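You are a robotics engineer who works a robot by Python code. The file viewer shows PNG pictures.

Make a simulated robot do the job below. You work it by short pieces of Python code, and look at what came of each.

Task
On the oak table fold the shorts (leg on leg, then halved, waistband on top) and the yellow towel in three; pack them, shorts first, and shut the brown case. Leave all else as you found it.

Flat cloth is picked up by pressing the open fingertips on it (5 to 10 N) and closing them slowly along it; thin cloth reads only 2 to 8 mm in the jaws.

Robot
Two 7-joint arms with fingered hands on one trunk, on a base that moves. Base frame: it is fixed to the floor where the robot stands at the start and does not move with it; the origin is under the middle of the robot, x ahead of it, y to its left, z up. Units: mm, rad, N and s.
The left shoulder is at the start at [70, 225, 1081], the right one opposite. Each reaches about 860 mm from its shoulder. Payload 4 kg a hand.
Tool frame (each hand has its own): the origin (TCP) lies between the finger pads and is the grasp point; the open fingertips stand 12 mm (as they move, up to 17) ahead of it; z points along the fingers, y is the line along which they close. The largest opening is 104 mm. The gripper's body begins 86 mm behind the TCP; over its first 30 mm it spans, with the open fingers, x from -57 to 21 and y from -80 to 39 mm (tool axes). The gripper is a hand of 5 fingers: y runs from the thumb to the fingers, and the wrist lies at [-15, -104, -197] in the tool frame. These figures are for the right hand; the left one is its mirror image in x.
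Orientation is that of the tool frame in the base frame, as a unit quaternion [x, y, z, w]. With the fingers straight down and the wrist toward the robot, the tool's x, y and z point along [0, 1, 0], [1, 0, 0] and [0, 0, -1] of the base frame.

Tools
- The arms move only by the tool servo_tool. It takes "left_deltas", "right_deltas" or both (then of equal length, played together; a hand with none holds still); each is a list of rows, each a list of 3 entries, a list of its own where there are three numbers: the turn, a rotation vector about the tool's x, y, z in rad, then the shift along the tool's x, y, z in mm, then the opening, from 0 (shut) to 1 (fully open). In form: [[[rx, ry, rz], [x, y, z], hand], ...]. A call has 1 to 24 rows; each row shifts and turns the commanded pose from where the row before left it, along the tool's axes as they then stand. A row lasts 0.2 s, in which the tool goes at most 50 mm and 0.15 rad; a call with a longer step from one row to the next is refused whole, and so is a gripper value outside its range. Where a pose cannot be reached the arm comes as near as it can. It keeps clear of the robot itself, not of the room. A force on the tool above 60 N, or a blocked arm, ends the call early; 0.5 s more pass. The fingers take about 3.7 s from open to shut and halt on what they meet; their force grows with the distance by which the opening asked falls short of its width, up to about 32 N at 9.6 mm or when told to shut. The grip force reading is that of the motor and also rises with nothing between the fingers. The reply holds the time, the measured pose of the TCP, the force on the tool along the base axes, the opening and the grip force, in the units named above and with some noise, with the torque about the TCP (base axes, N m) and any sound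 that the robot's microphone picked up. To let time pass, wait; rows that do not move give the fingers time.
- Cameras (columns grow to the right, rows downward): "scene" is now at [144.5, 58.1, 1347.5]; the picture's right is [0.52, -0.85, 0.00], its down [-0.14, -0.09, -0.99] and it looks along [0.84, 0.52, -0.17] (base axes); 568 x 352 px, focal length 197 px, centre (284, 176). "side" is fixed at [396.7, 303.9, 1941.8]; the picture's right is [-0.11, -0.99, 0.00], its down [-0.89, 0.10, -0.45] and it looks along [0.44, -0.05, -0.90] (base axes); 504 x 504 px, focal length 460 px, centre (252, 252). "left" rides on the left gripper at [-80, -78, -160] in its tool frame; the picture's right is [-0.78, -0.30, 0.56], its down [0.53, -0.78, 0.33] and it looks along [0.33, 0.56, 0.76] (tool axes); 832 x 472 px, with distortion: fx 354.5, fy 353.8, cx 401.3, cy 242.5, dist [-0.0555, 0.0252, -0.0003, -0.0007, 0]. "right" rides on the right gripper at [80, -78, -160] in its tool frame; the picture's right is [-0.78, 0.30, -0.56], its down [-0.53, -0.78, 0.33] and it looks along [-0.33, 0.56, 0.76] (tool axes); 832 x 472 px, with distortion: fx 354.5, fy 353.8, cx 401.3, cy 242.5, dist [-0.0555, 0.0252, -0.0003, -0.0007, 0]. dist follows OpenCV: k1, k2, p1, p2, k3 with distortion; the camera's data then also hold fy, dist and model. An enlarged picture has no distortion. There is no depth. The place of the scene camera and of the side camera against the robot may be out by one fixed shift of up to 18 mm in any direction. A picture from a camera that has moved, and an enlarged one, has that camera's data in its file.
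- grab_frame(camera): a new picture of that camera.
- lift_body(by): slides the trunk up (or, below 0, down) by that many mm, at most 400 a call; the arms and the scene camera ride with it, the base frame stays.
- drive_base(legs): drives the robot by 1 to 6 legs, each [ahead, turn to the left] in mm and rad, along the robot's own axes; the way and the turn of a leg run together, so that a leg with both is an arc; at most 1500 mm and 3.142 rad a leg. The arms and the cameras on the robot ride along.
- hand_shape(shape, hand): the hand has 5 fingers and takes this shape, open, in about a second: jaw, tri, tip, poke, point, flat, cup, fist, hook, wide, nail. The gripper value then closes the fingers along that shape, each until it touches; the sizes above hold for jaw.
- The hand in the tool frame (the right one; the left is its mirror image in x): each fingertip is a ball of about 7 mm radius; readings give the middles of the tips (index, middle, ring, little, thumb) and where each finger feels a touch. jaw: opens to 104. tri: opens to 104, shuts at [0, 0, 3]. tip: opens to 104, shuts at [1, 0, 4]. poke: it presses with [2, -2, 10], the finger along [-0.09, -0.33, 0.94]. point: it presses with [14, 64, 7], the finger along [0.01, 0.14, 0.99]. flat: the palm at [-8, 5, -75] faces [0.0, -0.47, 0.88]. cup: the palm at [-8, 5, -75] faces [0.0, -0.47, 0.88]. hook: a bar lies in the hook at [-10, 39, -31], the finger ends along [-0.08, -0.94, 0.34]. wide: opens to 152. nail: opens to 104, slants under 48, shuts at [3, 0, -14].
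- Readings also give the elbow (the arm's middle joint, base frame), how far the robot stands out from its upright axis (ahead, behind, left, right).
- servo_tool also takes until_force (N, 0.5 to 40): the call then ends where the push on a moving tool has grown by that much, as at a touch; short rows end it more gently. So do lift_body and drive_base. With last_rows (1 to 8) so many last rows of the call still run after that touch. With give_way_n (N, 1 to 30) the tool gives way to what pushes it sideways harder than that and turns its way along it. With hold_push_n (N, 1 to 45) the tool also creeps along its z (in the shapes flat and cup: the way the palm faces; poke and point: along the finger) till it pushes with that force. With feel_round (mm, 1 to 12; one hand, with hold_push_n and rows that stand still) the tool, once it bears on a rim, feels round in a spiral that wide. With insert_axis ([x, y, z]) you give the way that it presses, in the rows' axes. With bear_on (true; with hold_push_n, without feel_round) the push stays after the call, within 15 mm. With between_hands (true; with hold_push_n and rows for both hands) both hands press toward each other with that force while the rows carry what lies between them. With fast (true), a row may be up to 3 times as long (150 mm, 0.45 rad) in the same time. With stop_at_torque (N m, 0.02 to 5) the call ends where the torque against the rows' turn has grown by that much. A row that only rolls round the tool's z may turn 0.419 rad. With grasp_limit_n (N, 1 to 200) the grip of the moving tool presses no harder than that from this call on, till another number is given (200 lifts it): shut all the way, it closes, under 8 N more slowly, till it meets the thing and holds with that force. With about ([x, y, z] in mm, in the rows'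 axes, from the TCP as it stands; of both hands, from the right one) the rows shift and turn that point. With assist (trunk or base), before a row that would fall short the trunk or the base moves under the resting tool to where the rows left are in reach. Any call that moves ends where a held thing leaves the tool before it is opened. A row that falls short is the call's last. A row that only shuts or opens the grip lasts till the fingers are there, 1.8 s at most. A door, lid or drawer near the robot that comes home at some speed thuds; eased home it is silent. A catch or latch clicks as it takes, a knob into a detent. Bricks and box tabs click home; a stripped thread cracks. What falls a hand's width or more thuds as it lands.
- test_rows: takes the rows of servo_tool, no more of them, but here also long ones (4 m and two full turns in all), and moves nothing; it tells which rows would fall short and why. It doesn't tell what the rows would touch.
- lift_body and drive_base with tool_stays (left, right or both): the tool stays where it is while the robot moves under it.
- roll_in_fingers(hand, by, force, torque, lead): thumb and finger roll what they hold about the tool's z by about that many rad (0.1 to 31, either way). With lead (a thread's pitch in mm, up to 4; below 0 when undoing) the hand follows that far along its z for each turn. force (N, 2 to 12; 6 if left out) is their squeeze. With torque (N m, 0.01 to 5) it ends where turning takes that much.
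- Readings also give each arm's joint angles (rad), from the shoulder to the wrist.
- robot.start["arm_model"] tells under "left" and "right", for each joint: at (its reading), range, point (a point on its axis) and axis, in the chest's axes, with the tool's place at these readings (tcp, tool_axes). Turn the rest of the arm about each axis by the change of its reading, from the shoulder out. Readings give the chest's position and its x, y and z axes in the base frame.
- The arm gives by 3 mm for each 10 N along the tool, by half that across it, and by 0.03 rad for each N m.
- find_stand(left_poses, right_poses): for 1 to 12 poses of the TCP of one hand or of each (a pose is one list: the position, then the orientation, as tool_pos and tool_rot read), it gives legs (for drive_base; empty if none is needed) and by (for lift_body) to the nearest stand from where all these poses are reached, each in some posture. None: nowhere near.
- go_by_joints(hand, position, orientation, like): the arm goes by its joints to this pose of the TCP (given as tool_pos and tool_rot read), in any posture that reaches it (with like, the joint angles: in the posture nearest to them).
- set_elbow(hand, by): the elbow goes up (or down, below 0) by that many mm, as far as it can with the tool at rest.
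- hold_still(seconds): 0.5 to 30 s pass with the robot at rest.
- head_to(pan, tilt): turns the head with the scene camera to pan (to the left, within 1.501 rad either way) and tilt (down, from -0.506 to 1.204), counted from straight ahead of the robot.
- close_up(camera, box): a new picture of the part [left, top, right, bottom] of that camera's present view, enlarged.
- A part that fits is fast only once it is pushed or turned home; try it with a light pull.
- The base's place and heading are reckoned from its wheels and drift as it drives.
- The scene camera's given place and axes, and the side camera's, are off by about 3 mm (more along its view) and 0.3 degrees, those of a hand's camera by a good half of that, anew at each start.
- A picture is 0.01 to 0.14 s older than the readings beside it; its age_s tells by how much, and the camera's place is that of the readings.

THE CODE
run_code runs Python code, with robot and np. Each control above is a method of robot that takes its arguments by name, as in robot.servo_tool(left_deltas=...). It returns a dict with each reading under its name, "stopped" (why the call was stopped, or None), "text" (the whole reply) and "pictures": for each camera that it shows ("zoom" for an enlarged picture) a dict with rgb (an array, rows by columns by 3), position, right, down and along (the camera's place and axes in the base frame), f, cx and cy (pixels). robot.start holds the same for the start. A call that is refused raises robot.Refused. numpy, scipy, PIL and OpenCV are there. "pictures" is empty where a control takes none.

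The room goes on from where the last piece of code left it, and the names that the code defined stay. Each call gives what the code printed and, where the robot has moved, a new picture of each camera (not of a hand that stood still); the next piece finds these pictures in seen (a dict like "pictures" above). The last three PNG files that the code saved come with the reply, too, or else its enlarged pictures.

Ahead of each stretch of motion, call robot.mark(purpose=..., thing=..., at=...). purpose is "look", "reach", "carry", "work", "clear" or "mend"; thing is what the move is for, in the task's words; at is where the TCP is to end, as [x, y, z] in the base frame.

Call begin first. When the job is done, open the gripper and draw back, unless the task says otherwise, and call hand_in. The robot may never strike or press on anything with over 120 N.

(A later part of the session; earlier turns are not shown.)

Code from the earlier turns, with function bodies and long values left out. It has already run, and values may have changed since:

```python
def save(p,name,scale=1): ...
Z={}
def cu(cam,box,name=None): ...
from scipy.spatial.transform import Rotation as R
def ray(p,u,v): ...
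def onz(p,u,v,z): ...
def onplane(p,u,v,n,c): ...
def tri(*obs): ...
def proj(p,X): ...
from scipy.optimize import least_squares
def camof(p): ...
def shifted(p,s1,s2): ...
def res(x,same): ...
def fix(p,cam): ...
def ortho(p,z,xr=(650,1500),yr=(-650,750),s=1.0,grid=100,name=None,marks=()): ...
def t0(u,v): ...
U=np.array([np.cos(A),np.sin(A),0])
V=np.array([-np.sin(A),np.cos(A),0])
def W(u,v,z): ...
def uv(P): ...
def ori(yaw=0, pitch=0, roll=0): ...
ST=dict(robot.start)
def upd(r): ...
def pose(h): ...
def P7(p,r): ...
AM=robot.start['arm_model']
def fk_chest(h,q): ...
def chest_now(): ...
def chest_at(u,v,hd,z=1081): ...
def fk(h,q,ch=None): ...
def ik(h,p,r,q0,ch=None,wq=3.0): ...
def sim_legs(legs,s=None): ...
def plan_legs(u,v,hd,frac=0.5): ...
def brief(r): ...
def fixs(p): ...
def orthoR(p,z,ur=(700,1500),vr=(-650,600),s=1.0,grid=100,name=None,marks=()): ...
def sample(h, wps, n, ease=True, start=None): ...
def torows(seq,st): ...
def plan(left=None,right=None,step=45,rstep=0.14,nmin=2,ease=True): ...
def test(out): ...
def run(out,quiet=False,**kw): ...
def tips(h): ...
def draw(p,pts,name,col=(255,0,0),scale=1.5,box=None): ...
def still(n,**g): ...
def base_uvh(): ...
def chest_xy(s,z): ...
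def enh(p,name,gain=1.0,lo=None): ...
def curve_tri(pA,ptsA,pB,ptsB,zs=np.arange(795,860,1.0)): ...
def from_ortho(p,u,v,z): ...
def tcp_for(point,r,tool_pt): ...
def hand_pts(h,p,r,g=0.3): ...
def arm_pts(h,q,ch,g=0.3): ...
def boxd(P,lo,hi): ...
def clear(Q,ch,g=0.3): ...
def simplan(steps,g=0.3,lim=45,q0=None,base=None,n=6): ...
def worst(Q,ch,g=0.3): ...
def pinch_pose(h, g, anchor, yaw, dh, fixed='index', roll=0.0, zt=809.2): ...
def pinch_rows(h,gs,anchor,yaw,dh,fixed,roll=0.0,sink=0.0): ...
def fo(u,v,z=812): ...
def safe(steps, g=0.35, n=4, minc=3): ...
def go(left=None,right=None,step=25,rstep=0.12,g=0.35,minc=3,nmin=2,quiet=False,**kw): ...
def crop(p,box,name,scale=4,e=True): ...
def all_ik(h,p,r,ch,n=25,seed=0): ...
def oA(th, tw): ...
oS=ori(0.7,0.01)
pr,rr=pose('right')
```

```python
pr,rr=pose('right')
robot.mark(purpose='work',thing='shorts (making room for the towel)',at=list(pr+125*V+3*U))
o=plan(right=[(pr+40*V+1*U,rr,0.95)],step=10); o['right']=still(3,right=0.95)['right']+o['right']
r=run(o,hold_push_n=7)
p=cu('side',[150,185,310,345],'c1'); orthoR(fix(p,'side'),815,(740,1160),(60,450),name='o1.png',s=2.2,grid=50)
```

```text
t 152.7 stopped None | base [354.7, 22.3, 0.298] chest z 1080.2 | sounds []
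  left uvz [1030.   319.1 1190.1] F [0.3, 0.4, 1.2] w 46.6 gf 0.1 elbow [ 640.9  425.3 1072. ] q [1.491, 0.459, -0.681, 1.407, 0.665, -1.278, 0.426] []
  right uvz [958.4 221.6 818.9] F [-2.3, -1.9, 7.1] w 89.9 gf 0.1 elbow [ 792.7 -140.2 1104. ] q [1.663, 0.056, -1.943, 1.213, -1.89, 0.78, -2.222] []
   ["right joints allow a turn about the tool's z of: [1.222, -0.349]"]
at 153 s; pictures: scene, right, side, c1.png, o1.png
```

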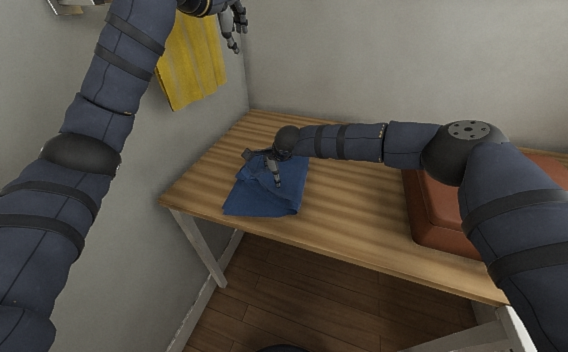

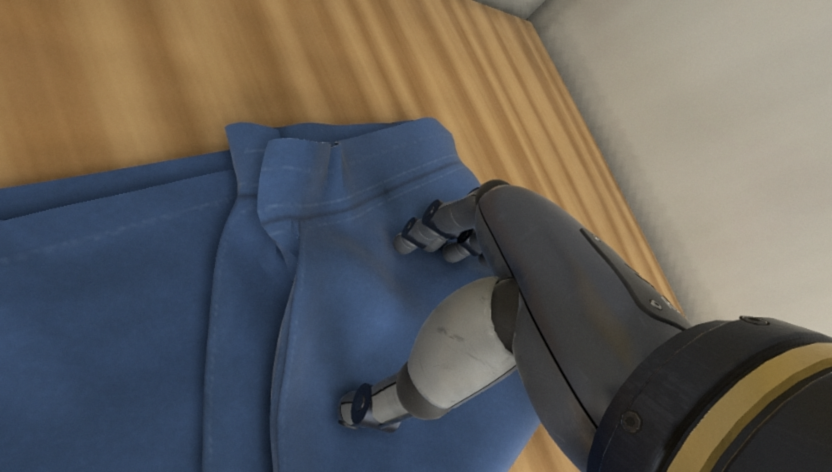

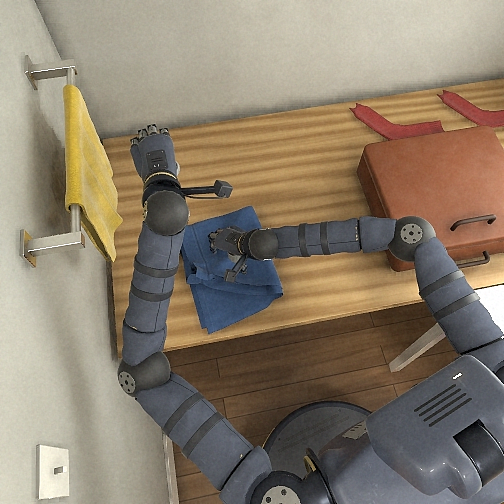

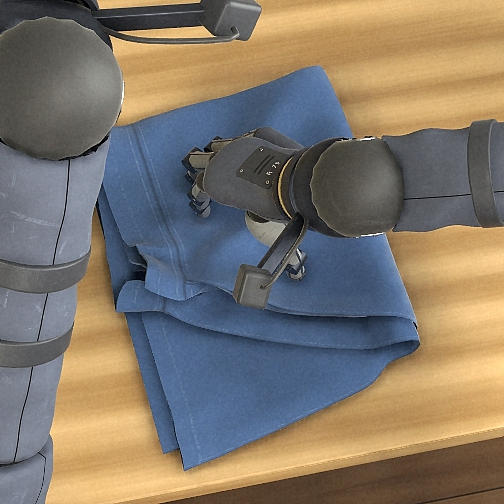

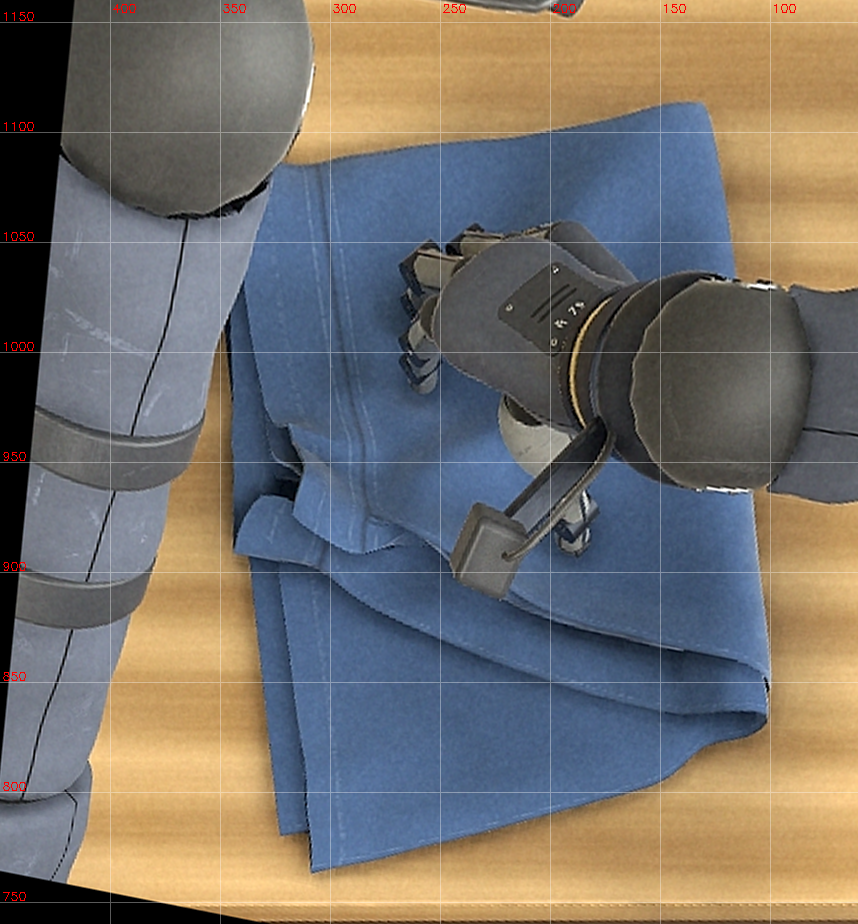

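```python
pr,rr=pose('right')
r2=rr*R.from_rotvec([-0.0,0,0]); r2=ori(0.68,0.035)
o=plan(right=[(pr+15*V+1*U,r2,0.95),(pr+93*V+4*U,ori(0.65,0.035),0.95)],step=10); t=test(o)
if 'every row' in t['text']:
    r=run(o,hold_push_n=7)
    p=cu('side',[120,185,280,345],'c1'); orthoR(fix(p,'side'),815,(740,1160),(130,520),name='o1.png',s=2.2,grid=50)
```

```text
TEST 12 rows: every row is in reach
right fingertips at the last pose, as now bent (base frame): [[962.0, 437.0, 812.0], [979.0, 430.0, 814.0], [990.0, 417.0, 818.0], [999.0, 405.0, 836.0], [889.0, 364.0, 812.0]]
t 157.6 stopped None | base [354.7, 22.3, 0.298] chest z 1080.2 | sounds []
  left uvz [1029.9  318.9 1190.3] F [0.7, 0.2, 1.7] w 46.6 gf 0.0 elbow [ 640.9  425.3 1072. ] q [1.491, 0.459, -0.681, 1.407, 0.665, -1.278, 0.426] []
  right uvz [961.8 314.5 818.4] F [-0.7, -4.2, 8.0] w 89.8 gf 0.0 elbow [ 752.5  -38.3 1072. ] q [1.566, -0.276, -1.885, 0.724, -1.792, 0.813, -2.386] []
   ["right joints allow a turn about the tool's z of: [0.175, -0.349]"]
at 158 s; pictures: scene, right, side, c1.png, o1.png
```

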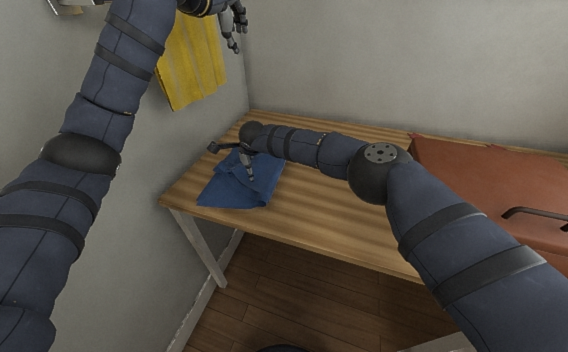

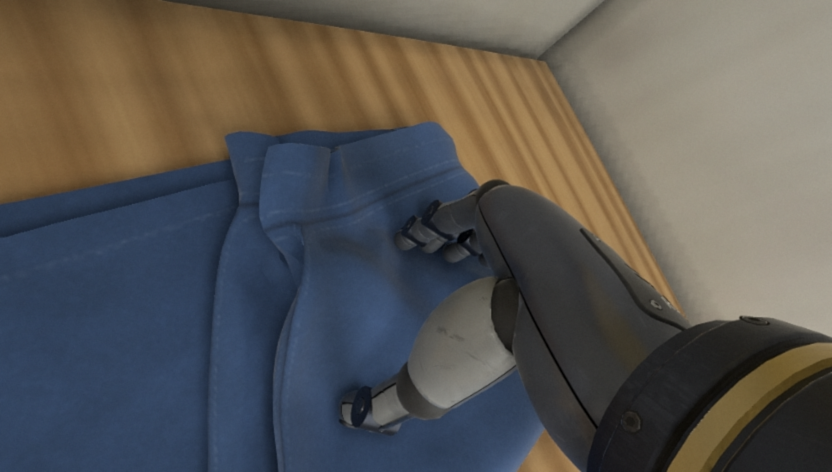

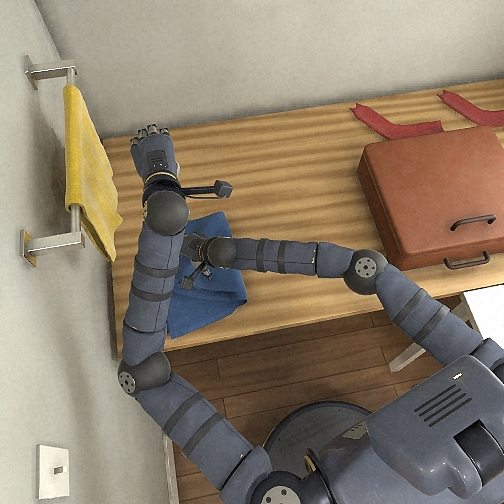

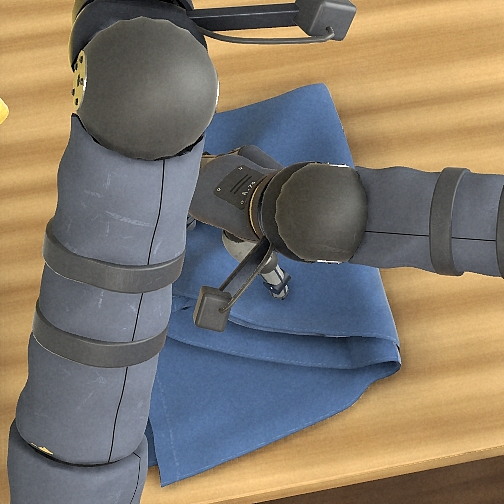

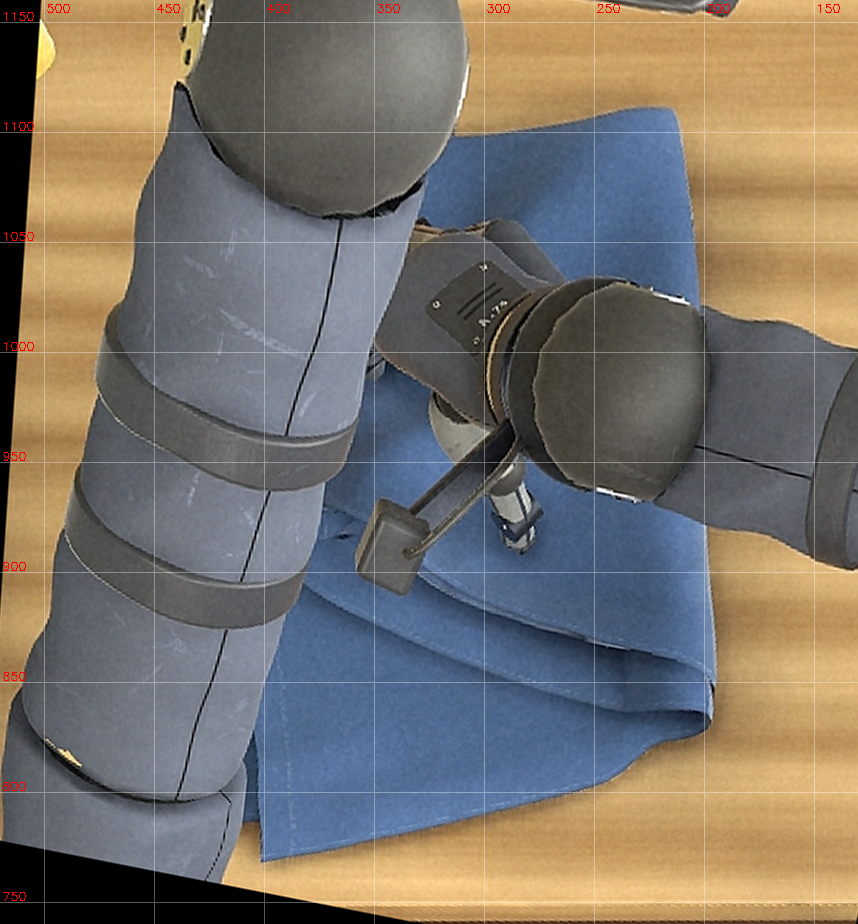

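```python
parkL=[(W(930,290,1290),ori(0.0,0.5),0.6),(W(700,215,1000),ori(-0.05,0.3),0.6),(W(600,195,800),ori(-0.1,0.25),0.6)]
backR=[(W(930,170,1085),ori(0.6,0.2),0.7),(W(900,-20,1100),ori(0.55,0.5),0.5),(W(880,-40,1100),ori(0.55,0.6),0.45)]
Q=simplan([('lift',250,''),('servo',{'left':parkL,'right':backR}),('drive',[80,0.39],'')],g=0.7,n=5)
ch=chest_at(428,22,0.6,1330)
gA=W(912,474,1062); rA=oA(0.45,0.25); preA=gA-rA.apply([0,0,85])
qA,e,er=ik('right',preA,rA,[1.0,0.1,-1.2,1.4,-0.6,-1.05,-0.3],ch); print(qA,e,er,uv(fk('right',qA,ch)[2][3]),uv(preA))
def jpath(h,q0,q1,Qo,ch,g=0.5):
    cl={}
    for t in np.linspace(0,1,11):
        Q_=dict(Qo); Q_[h]=np.array(q0)*(1-t)+np.array(q1)*t
        for k,v in clear(Q_,ch,g).items(): cl[k]=min(cl.get(k,1e9),v)
        if round(t*10)%2==0: print('   ',uv(fk(h,Q_[h],ch)[0]).round(0),end='')
    print('\n',{k:int(v) for k,v in cl.items() if v<70})
jpath('right',Q['right'],qA,Q,ch)
```

```text
lift base [ 355.3   -9.  1330.2] 0.21 near: {}
    left tcp [1032.  313. 1440.] elb [ 644.  420. 1322.] wr [ 835.  318. 1544.] err 0 q [ 1.49  0.46 -0.68  1.41  0.66 -1.28  0.43]
    right tcp [ 964.  310. 1069.] elb [ 753.  -44. 1323.] wr [ 886.  231. 1263.] err 0 q [ 1.57 -0.28 -1.88  0.72 -1.79  0.81 -2.39]
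servo base [ 355.3   -9.  1330.2] 0.21 near: {'l:wall': 1, 'l:switch': -15, 'arms': 42}
    left tcp [600. 195. 800.] elb [ 289.  450. 1104.] wr [452. 225. 965.] err 2.6 q [-0.21  0.86 -1.06  2.03 -0.81 -0.78  1.47]
    right tcp [ 880.  -40. 1100.] elb [ 524. -312. 1019.] wr [ 720. -156. 1204.] err 4.3 q [ 0.04  0.34 -0.2   2.35 -2.86  1.03 -3.  ]
drive base [ 428.4   22.4 1330.2] 0.6 near: {}
    left tcp [577. 304. 800.] elb [ 193.  422. 1104.] wr [429. 276. 965.] err 0 q [-0.21  0.86 -1.06  2.03 -0.81 -0.78  1.47]
    right tcp [ 926.  193. 1100.] elb [ 700. -194. 1019.] wr [ 821.   24. 1204.] err 0 q [ 0.04  0.34 -0.2   2.35 -2.86  1.03 -3.  ]
[ 0.768 -0.055 -1.698  1.113 -1.22  -1.189  0.183] 0.04732750666901642 0.0001956296492828703 [ 778.    34.7 1092.1] [ 837.8  453.  1026.2]
    [ 925.  193. 1100.]    [ 810.  340. 1147.]    [ 741.  407. 1199.]    [ 738.  450. 1187.]    [ 773.  474. 1108.]    [ 838.  453. 1026.]
 {'r:wall': 39, 'r:towel': 29, 'arms': 66}
at 158 s; pictures: none, as the robot has not moved
```

```python
Q0={h:np.array(ST[h+'_joint angles']) for h in('left','right')}
def tablecorner(h,q0,q1,ch):
    d=1e9
    for t in np.linspace(0,1,31):
        q=np.array(q0)*(1-t)+np.array(q1)*t
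        d=min(d,boxd(arm_pts(h,q,ch,0.6),np.array([748,-900,760]),np.array([1456,540,850])))
    return d
ch1=chest_at(355.3-110*np.cos(.21),-9-110*np.sin(.21),0.21,1250)
for qP in ([-0.35,0.15,-0.45,1.75,0.0,-0.5,0.5],[-0.5,0.15,-0.45,1.9,0.3,-0.9,0.5],[-0.2,0.15,-0.5,1.7,0.3,-0.9,0.5]):
    p,Rm,pts=fk('left',qP,ch1); print(qP,'tcp',uv(p),'elb',uv(pts[3]),'z',uv(Rm[:,2]*100),'table',tablecorner('left',Q0['left'],qP,ch1))
    jpath('left',Q0['left'],qP,Q0,ch1)
    ch2=chest_at(335,0,0.55,1250); p,Rm,pts=fk('left',qP,ch2); print('  at stand',uv(p),uv(pts[3]))
ch2=chest_at(335,0,0.55,1250)
qA,e,er=ik('right',gA,rA,[1.0,0.1,-1.2,1.0,-0.6,-1.05,-0.3],ch2); print(qA,e,er,uv(fk('right',qA,ch2)[2][3]))
```

```text
[-0.35, 0.15, -0.45, 1.75, 0.0, -0.5, 0.5] tcp [595.8  70.9 695.9] elb [167.3 222.6 936.2] z [ 18.2 -36.9 -91.2] table -18.179077910589513
    [ 925.  290. 1360.]    [ 948.  252. 1182.]    [ 917.  206. 1014.]    [840. 158. 870.]    [728. 112. 763.]    [596.  71. 696.]
 {'l:table': -11, 'arms': -67}
  at stand [628.9 213.  695.9] [174.3 213.2 936.2]
[-0.5, 0.15, -0.45, 1.9, 0.3, -0.9, 0.5] tcp [469.4  11.5 697.5] elb [122.5 213.1 954. ] z [-22.6 -59.2 -77.4] table -11.0
    [ 925.  290. 1360.]    [ 930.  238. 1154.]    [869. 178. 971.]    [759. 116. 829.]    [619.  59. 738.]    [469.  12. 698.]
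 {'l:table': 0, 'arms': -43}
  at stand [529.5 114.9 697.5] [135.3 189.2 954. ]
[-0.2, 0.15, -0.5, 1.7, 0.3, -0.9, 0.5] tcp [574.8  36.6 683.6] elb [214.  231.7 925.5] z [-17.5 -50.  -84.8] table -20.0
    [ 925.  290. 1360.]    [ 939.  248. 1179.]    [ 901.  198. 1010.]    [820. 144. 864.]    [708.  89. 754.]    [575.  37. 684.]
 {'l:table': -11, 'arms': -74}
  at stand [620.5 173.7 683.6] [215.3 237.2 925.5]
[ 1.06  -0.052 -1.535  0.915 -1.139 -0.81   0.321] 0.06587032335083438 0.00024218575273988265 [ 737.3   26.3 1090.3]
at 158 s; pictures: none, as the robot has not moved
```

```python
def elbow_to(h,q,ch,dz):
    p,Rm,pts=fk(h,q,ch); z0=pts[3][2]; lo,hi=np.array(AM[h]['range']).T; q=np.array(q,float)
    for k in range(1,5):
        def f(x):
            pp,RR,pt=fk(h,x,ch); return np.concatenate([pp-p,300*R.from_matrix(RR@Rm.T).as_rotvec(),[0.5*(pt[3][2]-z0-dz*k/4)]])
        q=least_squares(f,np.clip(q,lo+1e-3,hi-1e-3),bounds=(lo,hi)).x
    return q
chn=chest_now()
qL=elbow_to('left',Q0['left'],chn,-55); print(qL,uv(fk('left',qL,chn)[2][3]))
parkL=[(W(800,255,1180),ori(0.05,0.55),0.6),(W(640,215,900),ori(0.0,0.35),0.6),(W(565,185,730),ori(0.0,0.25),0.6)]
backR=[(W(860,150,1000),ori(0.6,0.2),0.7),(W(850,-40,1030),ori(0.55,0.5),0.45)]
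for q in (Q0['left'],qL):
    Q=simplan([('lift',170,''),('drive',[-110,0],''),('servo',{'left':parkL,'right':backR}),('drive',[95,0.34],'')],g=0.7,n=4,q0={'left':q,'right':Q0['right']})
```

```text
[ 1.321 -0.01  -0.002  1.409  0.144 -1.49  -0.067] [ 692.1  294.  1018.4]
lift base [ 355.3   -9.  1250.2] 0.21 near: {}
    left tcp [1032.  313. 1360.] elb [ 644.  420. 1242.] wr [ 835.  318. 1464.] err 0 q [ 1.49  0.46 -0.68  1.41  0.66 -1.28  0.43]
    right tcp [964. 310. 989.] elb [ 753.  -44. 1243.] wr [ 886.  231. 1183.] err 0 q [ 1.57 -0.28 -1.88  0.72 -1.79  0.81 -2.39]
drive base [ 247.7  -31.9 1250.2] 0.21 near: {}
    left tcp [ 925.  290. 1360.] elb [ 536.  398. 1242.] wr [ 727.  295. 1464.] err 0 q [ 1.49  0.46 -0.68  1.41  0.66 -1.28  0.43]
    right tcp [857. 287. 989.] elb [ 646.  -67. 1243.] wr [ 778.  208. 1183.] err 0 q [ 1.57 -0.28 -1.88  0.72 -1.79  0.81 -2.39]
servo base [ 247.7  -31.9 1250.2] 0.21 near: {'l:wall': 29, 'l:switch': 27, 'arms': 31}
    left tcp [565. 185. 730.] elb [ 215.  413. 1001.] wr [415. 200. 895.] err 0.0 q [-0.08  0.77 -1.    1.98 -0.58 -0.83  1.33]
    right tcp [ 850.  -40. 1030.] elb [ 600. -445. 1151.] wr [ 699. -150. 1153.] err 0.5 q [ 1.06  0.93 -1.29  2.07 -2.86  0.86 -2.01]
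drive base [ 335.5    3.2 1250.2] 0.55 near: {}
    left tcp [562. 314. 730.] elb [ 157.  412. 1001.] wr [416. 278. 895.] err 0 q [-0.08  0.77 -1.    1.98 -0.58 -0.83  1.33]
    right tcp [ 906.  196. 1030.] elb [ 806. -268. 1151.] wr [ 801.   42. 1153.] err 0 q [ 1.06  0.93 -1.29  2.07 -2.86  0.86 -2.01]
lift base [ 355.3   -9.  1250.2] 0.21 near: {}
    left tcp [1032.  313. 1360.] elb [ 695.  290. 1188.] wr [ 834.  318. 1464.] err 0 q [ 1.32 -0.01 -0.    1.41  0.14 -1.49 -0.07]
    right tcp [964. 310. 989.] elb [ 753.  -44. 1243.] wr [ 886.  231. 1183.] err 0 q [ 1.57 -0.28 -1.88  0.72 -1.79  0.81 -2.39]
drive base [ 247.7  -31.9 1250.2] 0.21 near: {}
    left tcp [ 925.  290. 1360.] elb [ 587.  267. 1188.] wr [ 727.  295. 1464.] err 0 q [ 1.32 -0.01 -0.    1.41  0.14 -1.49 -0.07]
    right tcp [857. 287. 989.] elb [ 646.  -67. 1243.] wr [ 778.  208. 1183.] err 0 q [ 1.57 -0.28 -1.88  0.72 -1.79  0.81 -2.39]
servo base [ 247.7  -31.9 1250.2] 0.21 near: {'arms': 31}
    left tcp [565. 185. 730.] elb [112. 175. 960.] wr [415. 200. 895.] err 0.0 q [-0.56  0.03 -0.12  1.98  0.08 -0.53 -0.16]
    right tcp [ 850.  -40. 1030.] elb [ 600. -445. 1151.] wr [ 699. -150. 1153.] err 0.5 q [ 1.06  0.93 -1.29  2.07 -2.86  0.86 -2.01]
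drive base [ 335.5    3.2 1250.2] 0.55 near: {}
    left tcp [562. 314. 730.] elb [139. 154. 960.] wr [416. 278. 895.] err 0 q [-0.56  0.03 -0.12  1.98  0.08 -0.53 -0.16]
    right tcp [ 906.  196. 1030.] elb [ 806. -268. 1151.] wr [ 801.   42. 1153.] err 0 q [ 1.06  0.93 -1.29  2.07 -2.86  0.86 -2.01]
at 158 s; pictures: none, as the robot has not moved
```

```python
robot.mark(purpose='clear',thing='shorts (folded)',at=list(W(857,287,989)))
r=brief(robot.lift_body(by=170))
r=brief(robot.drive_base(legs=[[-110,0]]))
r=brief(robot.set_elbow(hand='left',by=-30))
backR=[(W(865,160,1005),ori(0.6,0.2),0.7),(W(875,10,1030),ori(0.55,0.4),0.45)]
robot.mark(purpose='reach',thing='yellow towel',at=list(preA))
r=go(left=parkL,right=backR,step=40,g=0.7)
```

```text
t 160.7 stopped None | base [354.7, 22.3, 0.298] chest z 1248.5 | sounds []
  left uvz [1031.   320.4 1358.6] F [1.3, -0.8, 0.8] w 46.6 gf 0.0 elbow [ 640.   426.4 1242. ] q [1.497, 0.464, -0.691, 1.403, 0.672, -1.272, 0.429] []
  right uvz [960.8 316.3 984.5] F [-2.3, -0.4, 0.2] w 97.4 gf 0.0 elbow [ 751.6  -37.2 1240. ] q [1.564, -0.279, -1.888, 0.721, -1.785, 0.812, -2.388] []
t 162.5 stopped None | base [249.5, -8.5, 0.301] chest z 1248.2 | sounds []
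  left uvz [ 924.9  295.  1357.5] F [1.3, 0.5, 2.4] w 46.6 gf 0.0 elbow [ 532.4  401.8 1242. ] q [1.499, 0.463, -0.691, 1.401, 0.674, -1.274, 0.429] []
  right uvz [853.8 291.  983.4] F [-2.4, 0.5, 2.0] w 97.4 gf 0.1 elbow [ 642.8  -64.7 1241. ] q [1.567, -0.272, -1.895, 0.738, -1.798, 0.806, -2.358] []
t 163.6 stopped None | base [249.6, -8.4, 0.301] chest z 1247.2 | sounds []
  left uvz [ 921.9  294.7 1359.6] F [1.5, 0.3, 1.4] w 46.6 gf 0.0 elbow [ 550.7  371.  1217. ] q [1.417, 0.344, -0.478, 1.4, 0.536, -1.36, 0.3] []
  right uvz [851.9 290.8 985.4] F [0.1, 0.6, 0.9] w 97.4 gf 0.0 elbow [ 642.8  -64.7 1241. ] q [1.571, -0.272, -1.894, 0.74, -1.796, 0.808, -2.36] []
servo base [ 247.9  -30.3 1247.2] 0.213 near: {'arms': 10}
    left tcp [565. 185. 730.] elb [156. 352. 974.] wr [415. 200. 895.] err 0.0 q [-0.34  0.57 -0.63  1.99 -0.47 -0.68  0.93]
    right tcp [ 875.   10. 1030.] elb [ 661. -378. 1270.] wr [ 735.  -93. 1171.] err 0.1 q [ 1.69  0.71 -1.96  1.9  -2.73  0.78 -1.63]
t 168.3 stopped None | base [249.6, -8.4, 0.301] chest z 1248.2 | sounds []
  left uvz [565.2 183.9 729.7] F [0.7, -1.4, 2.6] w 61.0 gf 0.1 elbow [152.1 347.  972. ] q [-0.344, 0.548, -0.614, 1.984, -0.469, -0.672, 0.915] []
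  right uvz [ 875.6   10.2 1029.8] F [-0.3, 1.6, 1.8] w 46.9 gf 0.0 elbow [ 653.6 -385.9 1237. ] q [1.541, 0.744, -1.773, 1.881, -2.69, 0.81, -1.806] []
   ["left joints allow a turn about the tool's z of: [1.571, -1.047]", "right joints allow a turn about the tool's z of: [6.109, -0.873]"]
at 168 s; pictures: scene, right, left, side
```

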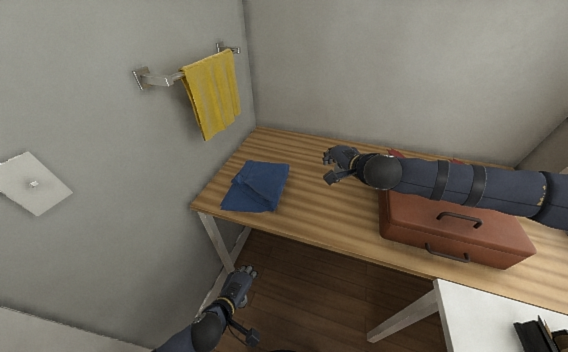

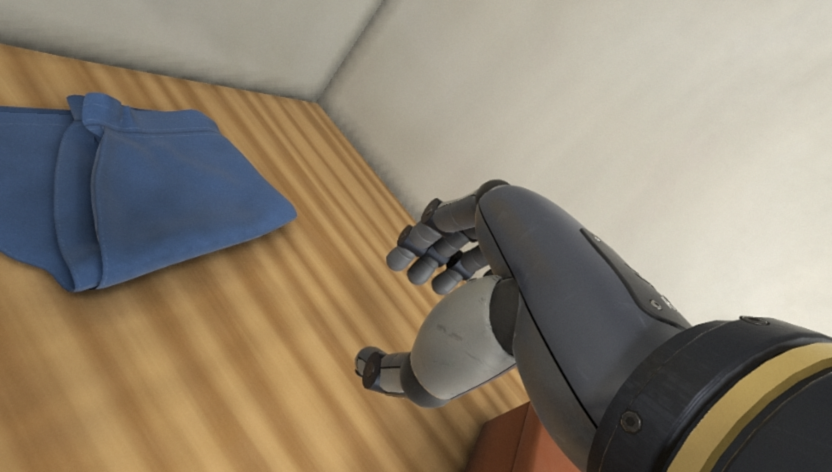

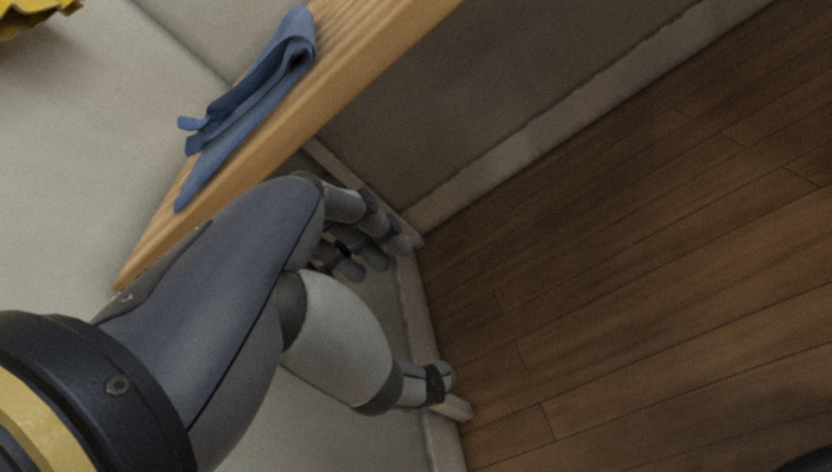

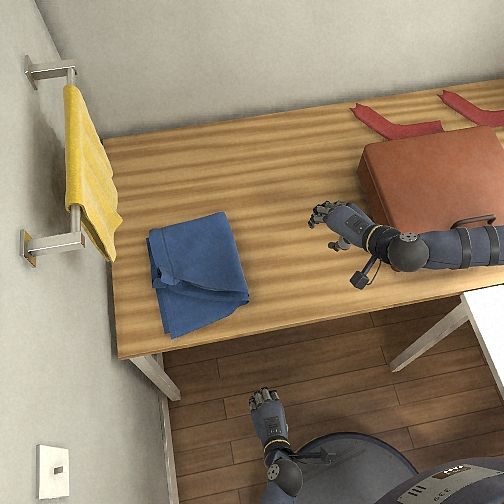

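```python
SQ=dict(seen)
p=cu('side',[130,200,280,350],'sh0'); orthoR(fix(p,'side'),815,(740,1160),(130,520),name='o1.png',s=2.2,grid=50)
r=brief(robot.drive_base(legs=[[100,0.34]]))
Q0={h:np.array(ST[h+'_joint angles']) for h in('left','right')}; ch=chest_now()
preA=gA-rA.apply([0,0,95])-25*V
qA,e,er=ik('right',preA,rA,[1.1,0.1,-1.4,1.2,-0.9,-1.0,0.0],ch); print(qA,e,er,uv(fk('right',qA,ch)[2][3]),uv(preA))
jpath('right',Q0['right'],qA,Q0,ch)
p=cu('scene',[240,20,400,150],'c1')
```

```text
t 170.1 stopped None | base [328.5, 40.2, 0.643] chest z 1248.1 | sounds []
  left uvz [567.8 316.7 729.4] F [-0.4, 0.2, 1.7] w 61.0 gf 0.1 elbow [123.6 331.4 972. ] q [-0.344, 0.546, -0.614, 1.984, -0.469, -0.672, 0.913] []
  right uvz [ 918.6  256.6 1029.6] F [-1.6, 1.7, 2.9] w 46.9 gf 0.1 elbow [ 841.4 -191.7 1235. ] q [1.536, 0.749, -1.77, 1.887, -2.705, 0.813, -1.799] []
[ 0.921  0.086 -1.604  1.305 -1.103 -1.036  0.106] 0.008822433932402982 4.71504310244457e-05 [ 742.6  -15.6 1047.5] [ 829.1  425.5 1022. ]
    [ 919.  256. 1030.]    [ 799.  336. 1003.]    [ 722.  396. 1041.]    [ 721.  436. 1090.]    [ 775.  448. 1090.]    [ 829.  426. 1022.]
 {'r:wall': 67, 'r:towel': 46, 'r:table': 67}
at 170 s; pictures: scene, right, left, side, sh0.png, o1.png, c1.png
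```

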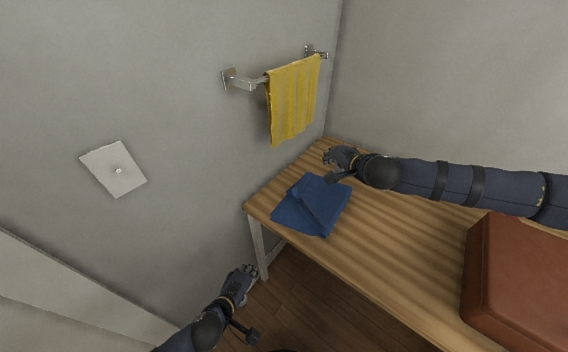

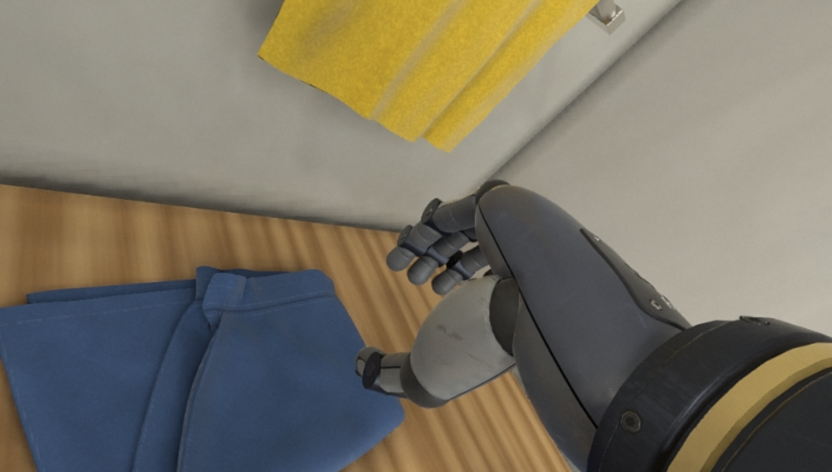

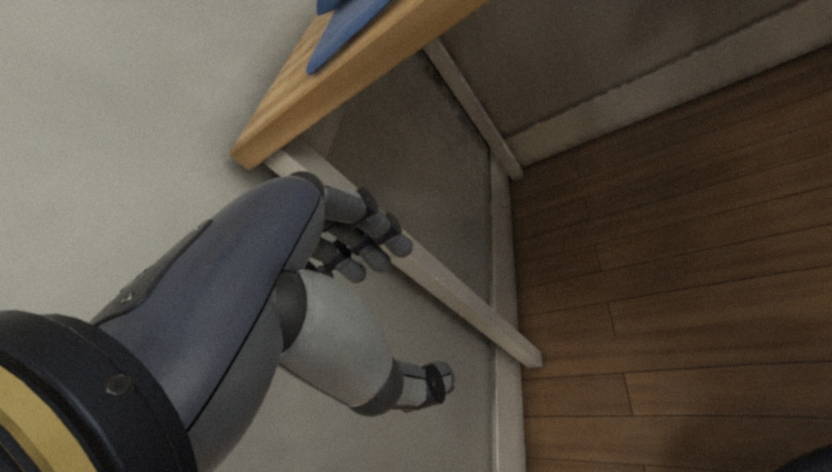

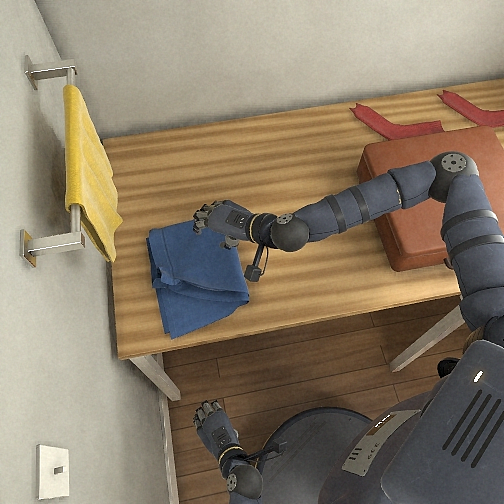

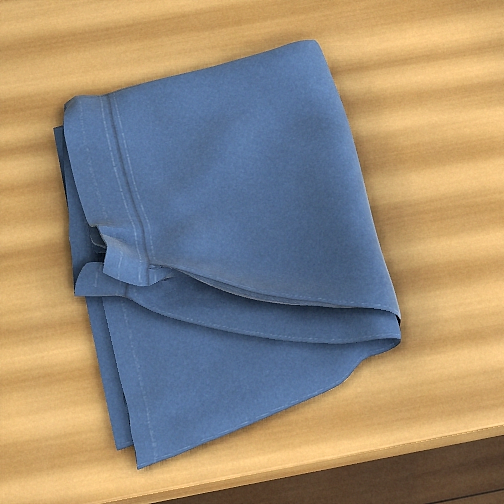

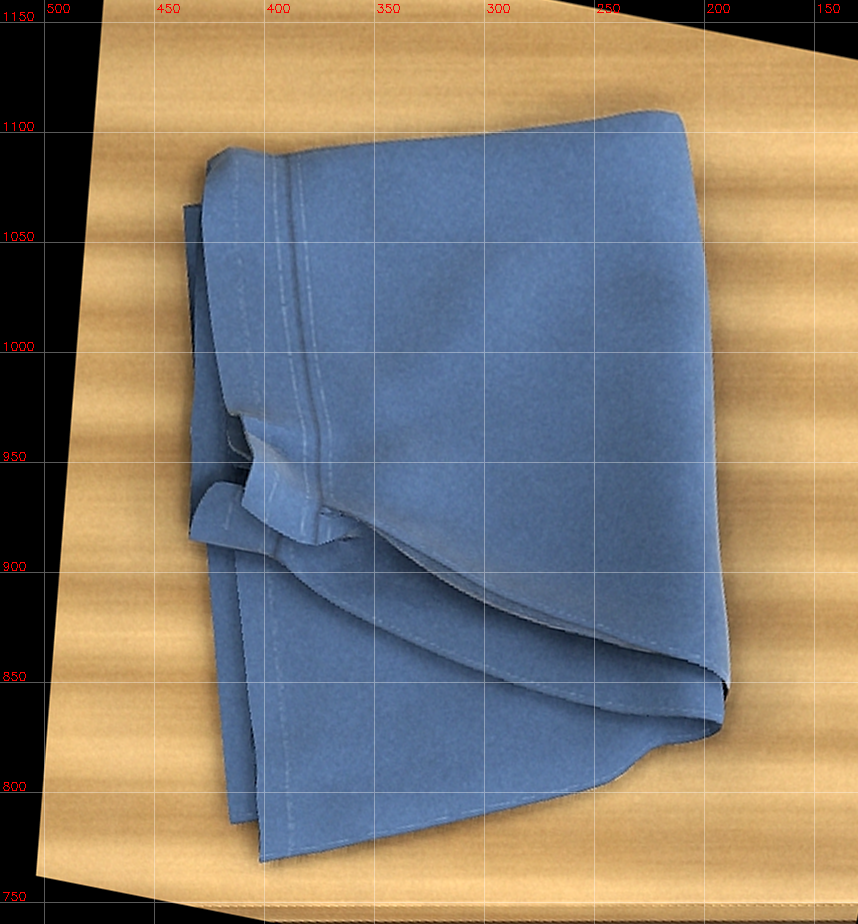

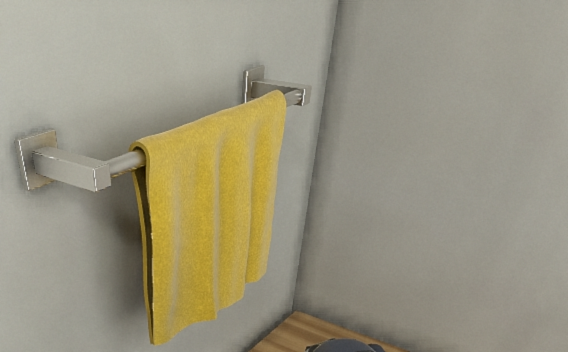

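```python
SR=dict(seen); Z['u0']=fixs(Z['c1'])
robot.mark(purpose='reach',thing='yellow towel',at=list(preA))
r=brief(robot.go_by_joints(hand='right',position=list(map(float,preA)),orientation=list(map(float,rA.as_quat())),like=list(map(float,qA))))
```

```text
Traceback (most recent call last):
  File "code88", line 4, in <module>
    r=brief(robot.go_by_joints(hand='right',position=list(map(float,preA)),orientation=list(map(float,rA.as_quat())),like=list(map(float,qA))))
            ~~~~~~~~~~~~~~~~~~^^^^^^^^^^^^^^^^^^^^^^^^^^^^^^^^^^^^^^^^^^^^^^^^^^^^^^^^^^^^^^^^^^^^^^^^^^^^^^^^^^^^^^^^^^^^^^^^^^^^^^^^^^^^^^^^
Refused: it found no way there; nothing moved
at 170 s; pictures: scene, side
```

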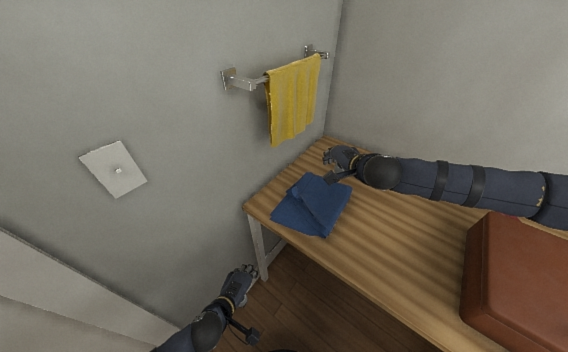

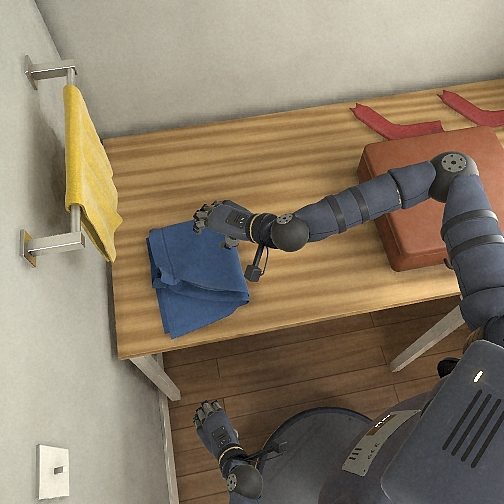

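```python
def wrist_path(h,q0,q1,ch,n=20,via=None,g0=0.45,g1=0.45):
    p0=fk(h,q0,ch)[0]; p1=fk(h,q1,ch)[0]; pm,rm=pose(h); off=pm-p0; out=[]; Qs=[]; lo,hi=np.array(AM[h]['range']).T
    for i in range(1,n+1):
        s=i/n; t=s*s*(3-2*s)*0.5+0.5*s; ql=np.array(q0)*(1-t)+np.array(q1)*t
        pt=p0*(1-t)+p1*t+(4*t*(1-t)*via if via is not None else 0)
        f=least_squares(lambda x:np.concatenate([fk(h,np.r_[x,ql[4:]],ch)[0]-pt,20*(x-ql[:4])]),ql[:4],bounds=(lo[:4],hi[:4]))
        q=np.r_[f.x,ql[4:]]; p,Rm,_=fk(h,q,ch); out.append((p+off*(1-t),R.from_matrix(Rm),g0+(g1-g0)*t)); Qs.append(q)
    return out,Qs
seq,Qs=wrist_path('right',Q0['right'],qA,ch,n=30,via=-45*U+[0,0,25],g1=0.4)
cl={}
for q in Qs:
    for k,v in clear({'left':Q0['left'],'right':q},ch,0.45).items(): cl[k]=min(cl.get(k,1e9),v)
print({k:int(v) for k,v in cl.items() if v<80}); print(np.array(Qs)[::4].round(2))
rows=torows(seq,pose('right')); print(max(np.linalg.norm(x[0]) for x in rows),max(np.linalg.norm(x[1]) for x in rows))
t=test({'right':rows})
```

```text
{'r:towel': 45, 'r:table': 67}
[[ 1.53  0.76 -1.76  1.88 -2.68  0.78 -1.76]
 [ 1.51  0.78 -1.73  1.85 -2.51  0.59 -1.57]
 [ 1.44  0.78 -1.7   1.78 -2.29  0.34 -1.31]
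 [ 1.31  0.73 -1.69  1.68 -2.04  0.04 -1.  ]
 [ 1.16  0.61 -1.68  1.6  -1.77 -0.27 -0.69]
 [ 1.03  0.45 -1.66  1.52 -1.52 -0.56 -0.39]
 [ 0.95  0.27 -1.64  1.43 -1.3  -0.81 -0.12]
 [ 0.92  0.12 -1.61  1.33 -1.13 -1.    0.07]]
0.1861935908728295 9.37601176882622
TEST 30 rows: every row is in reach
right fingertips at the last pose, as now bent (base frame): [[785.0, 527.0, 1016.0], [777.0, 526.0, 1031.0], [767.0, 525.0, 1044.0], [749.0, 521.0, 1053.0], [800.0, 468.0, 1027.0]]
at 170 s; pictures: scene, side
```

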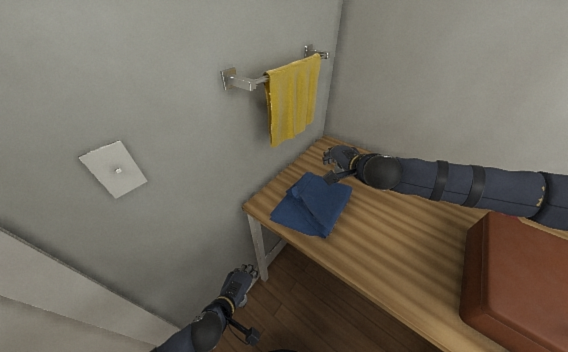

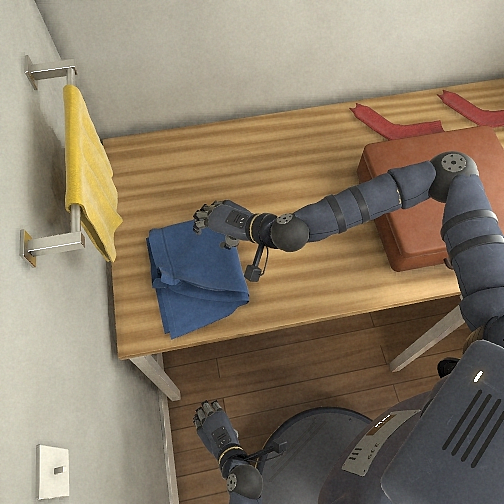

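```python
seq,Qs=wrist_path('right',Q0['right'],qA,ch,n=39,via=-45*U+[0,0,25],g1=0.4)
rows=torows(seq,pose('right')); print(max(np.linalg.norm(x[0]) for x in rows))
robot.mark(purpose='reach',thing='yellow towel',at=list(preA))
r=run({'right':rows})
print(ST['right_fingertips'],(pose('right')[1].inv()*rA).magnitude())
```

```text
0.14325141458120194
t 178.9 stopped None | base [328.4, 40.1, 0.643] chest z 1248.8 | sounds []
  left uvz [567.2 316.2 729.7] F [0.7, 0.2, 0.2] w 61.0 gf 0.0 elbow [123.6 331.4 972. ] q [-0.344, 0.546, -0.614, 1.983, -0.469, -0.67, 0.915] []
  right uvz [ 828.8  425.7 1022.9] F [0.4, 0.3, 7.9] w 42.2 gf 0.1 elbow [ 718.5  -26.2 1018. ] q [0.791, 0.075, -1.412, 1.302, -1.239, -0.909, 0.042] []
   ["right joints allow a turn about the tool's z of: [1.047, -1.396]"]
[[6.3, 27.8, 4.6], [-10.7, 28.0, 4.3], [-26.5, 28.5, 0.0], [-42.6, 30.5, -11.2], [-0.4, -29.1, 2.8]] 0.002482442696251096
at 179 s; pictures: scene, right, side
```

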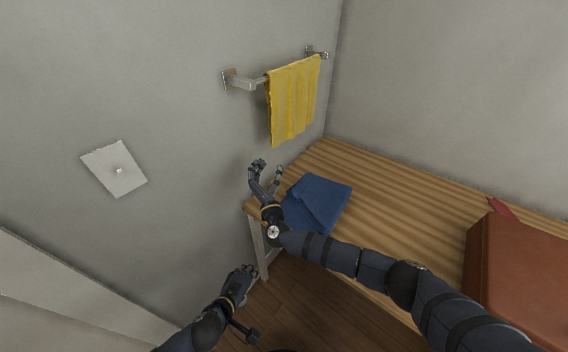

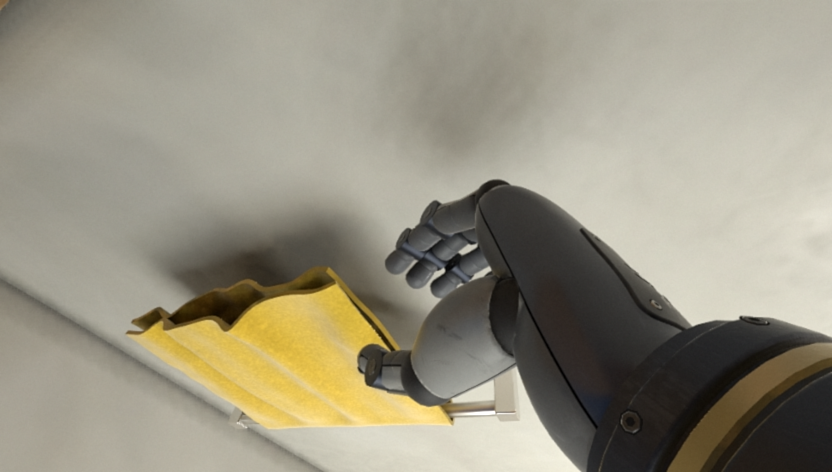

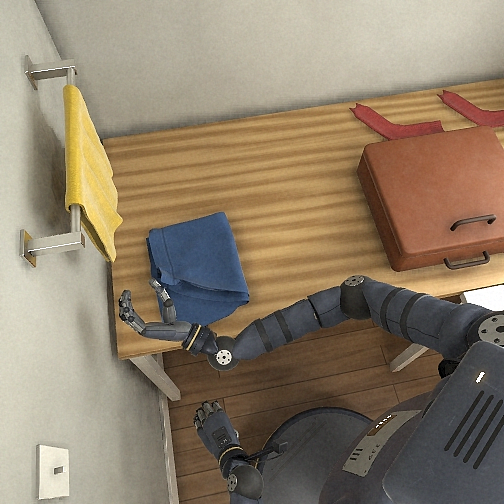

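```python
SS=dict(seen)
p=cu('right',[215,235,415,355]); Z['v1']=p; save(p,'c1.png')
p=cu('side',[85,215,165,335]); Z['v2']=fix(p,'side'); save(p,'c2.png')
p=cu('scene',[235,110,315,200]); Z['v3']=fixs(p); save(p,'c3.png')
```

```text
at 179 s; pictures: c1.png, c2.png, c3.png
```

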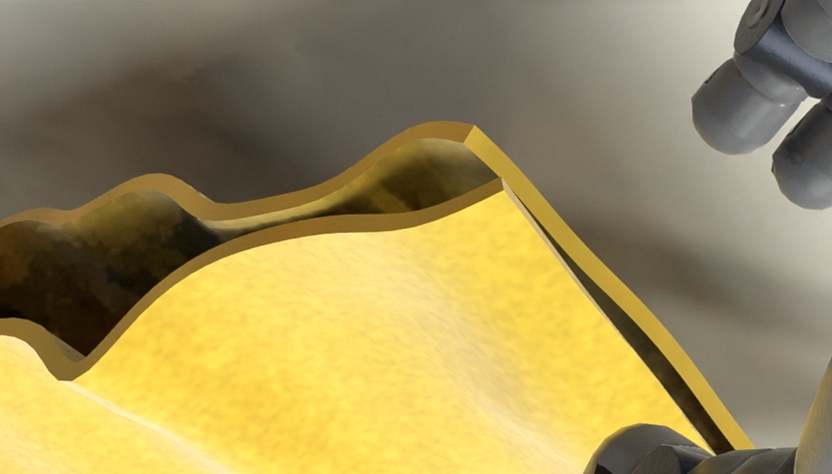

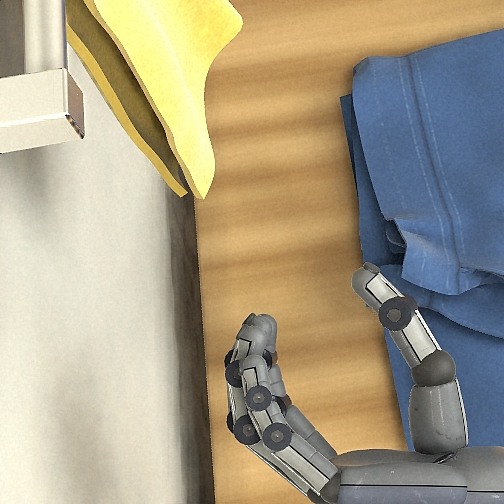

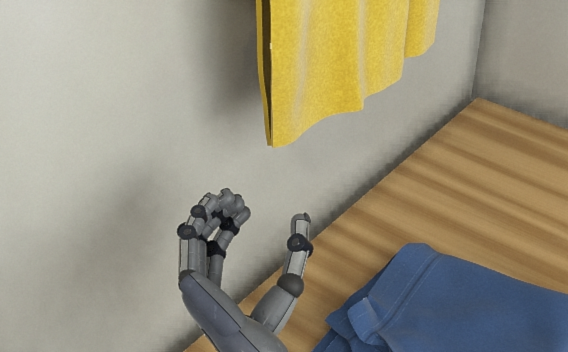

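```python
v1,v2,v3=Z['v1'],Z['v2'],Z['v3']
T=tips('right'); print('thumb',uv(T[4]),'proj side',proj(v2,T[4]),'proj scene',proj(v3,T[4]),'ring',proj(v2,T[2]),proj(v3,T[2]))
print('thumb tri',[uv(tri((v2,366,277),(v3,301,220))[0])])
for nm,ob in {'front corner (hand cams)':[(v1,503,184),(SR['right'],258,54)],'front corner':[(v1,503,184),(SR['right'],258,54),(v2,203,198),(v3,274,147)],
  'back corner':[(v1,470,132),(v2,186,195)],'crest1':[(v1,76,370),(SR['right'],374,120)]}.items():
    X,e=tri(*ob); print(nm,uv(X),e)
zb=1041
print('front',[tuple(uv(onz(v1,u,v,zb))[:2].round(0).tolist()) for u,v in ((503,184),(470,199),(410,220),(350,224),(290,231),(220,251),(150,300),(76,370))])
print('back',[tuple(uv(onz(v1,u,v,zb))[:2].round(0).tolist()) for u,v in ((470,132),(435,130),(390,148),(340,185),(280,204),(215,212),(160,181),(70,217))])
```

```text
thumb [ 837.6  398.2 1027.5] proj side [[369.833 275.62 ]] proj scene [[294.439 222.442]] ring [[256.941 331.583]] [[221.588 197.784]]
thumb tri [array([ 841.1,  398.4, 1026. ])]
front corner (hand cams) [ 895.8  473.2 1039.2] [1.2, 1.2]
front corner [ 895.4  473.1 1038.6] [1.2, 1.3, 4.5, 4.2]
back corner [ 900.2  484.7 1032.4] [2.0, 2.0]
crest1 [1002.4  448.  1042. ] [4.0, 4.0]
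front [(896.0, 476.0), (903.0, 473.0), (917.0, 471.0), (934.0, 474.0), (951.0, 476.0), (970.0, 475.0), (985.0, 464.0), (996.0, 449.0)]
back [(911.0, 493.0), (921.0, 497.0), (933.0, 495.0), (943.0, 487.0), (959.0, 485.0), (980.0, 488.0), (1007.0, 504.0), (1035.0, 499.0)]
at 179 s; pictures: none, as the robot has not moved
```

```python
v2c=dict(v2); v2c['position']=np.array(v2['position'])+ (T[4]-onz(v2,366,277,T[4][2]))
def curve3(pA,ptsA,pB,ptsB):
    ptsB=np.array(ptsB,float); out=[]
    for (u,v) in ptsA:
        o,d=ray(pA,u,v); best=None
        for s in np.arange(100,450,0.5):
            X=o+d*s; q=proj(pB,X)[0]
            dd=min(np.linalg.norm(q-(a+np.clip((q-a)@(b-a)/((b-a)@(b-a)),0,1)*(b-a))) for a,b in zip(ptsB[:-1],ptsB[1:]))
            if best is None or dd<best[0]: best=(dd,X)
        out.append((uv(best[1]).tolist(),round(float(best[0]),1)))
    return out
fr=[(503,187),(535,227),(570,270),(610,322),(660,385)]; bk=[(470,134),(510,177),(560,232),(610,287),(660,342)]
print('front',curve3(v1,fr,v2c,[(205,203),(198,190),(180,158),(165,130),(152,102),(125,62),(85,5)]))
print('back',curve3(v1,bk,v2c,[(190,200),(170,172),(150,140),(130,110),(100,72),(70,35)]))
print('front@u896',[uv(onplane(v1,u,v,U,896)).tolist() for u,v in fr]); print('back@u900',[uv(onplane(v1,u,v,U,900)).tolist() for u,v in bk])
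print(uv(tri((v1,503,184),(v2c,203,198))[0]),uv(tri((v1,470,132),(v2c,186,195))[0]))
```

```text
front [([897.5, 476.2, 1042.4], 0.0), ([897.5, 475.8, 1054.4], 0.1), ([897.4, 475.5, 1068.2], 0.1), ([897.9, 475.0, 1085.6], 0.1), ([897.5, 473.8, 1107.8], 0.1)]
back [([905.4, 487.0, 1036.4], 0.1), ([904.4, 486.9, 1049.9], 0.1), ([902.6, 486.0, 1067.4], 0.1), ([900.6, 484.8, 1085.8], 0.0), ([898.7, 483.9, 1105.7], 0.1)]
front@u896 [[896.0, 474.6, 1041.0], [896.0, 474.2, 1052.9], [896.0, 474.0, 1066.5], [896.0, 473.1, 1083.3], [896.0, 472.3, 1105.7]]
back@u900 [[900.0, 481.2, 1031.7], [900.0, 482.1, 1045.6], [900.0, 483.1, 1064.5], [900.0, 484.2, 1085.1], [900.0, 485.3, 1107.5]]
[ 893.2  473.5 1038.4] [ 900.2  483.4 1032. ]
at 179 s; pictures: none, as the robot has not moved
```

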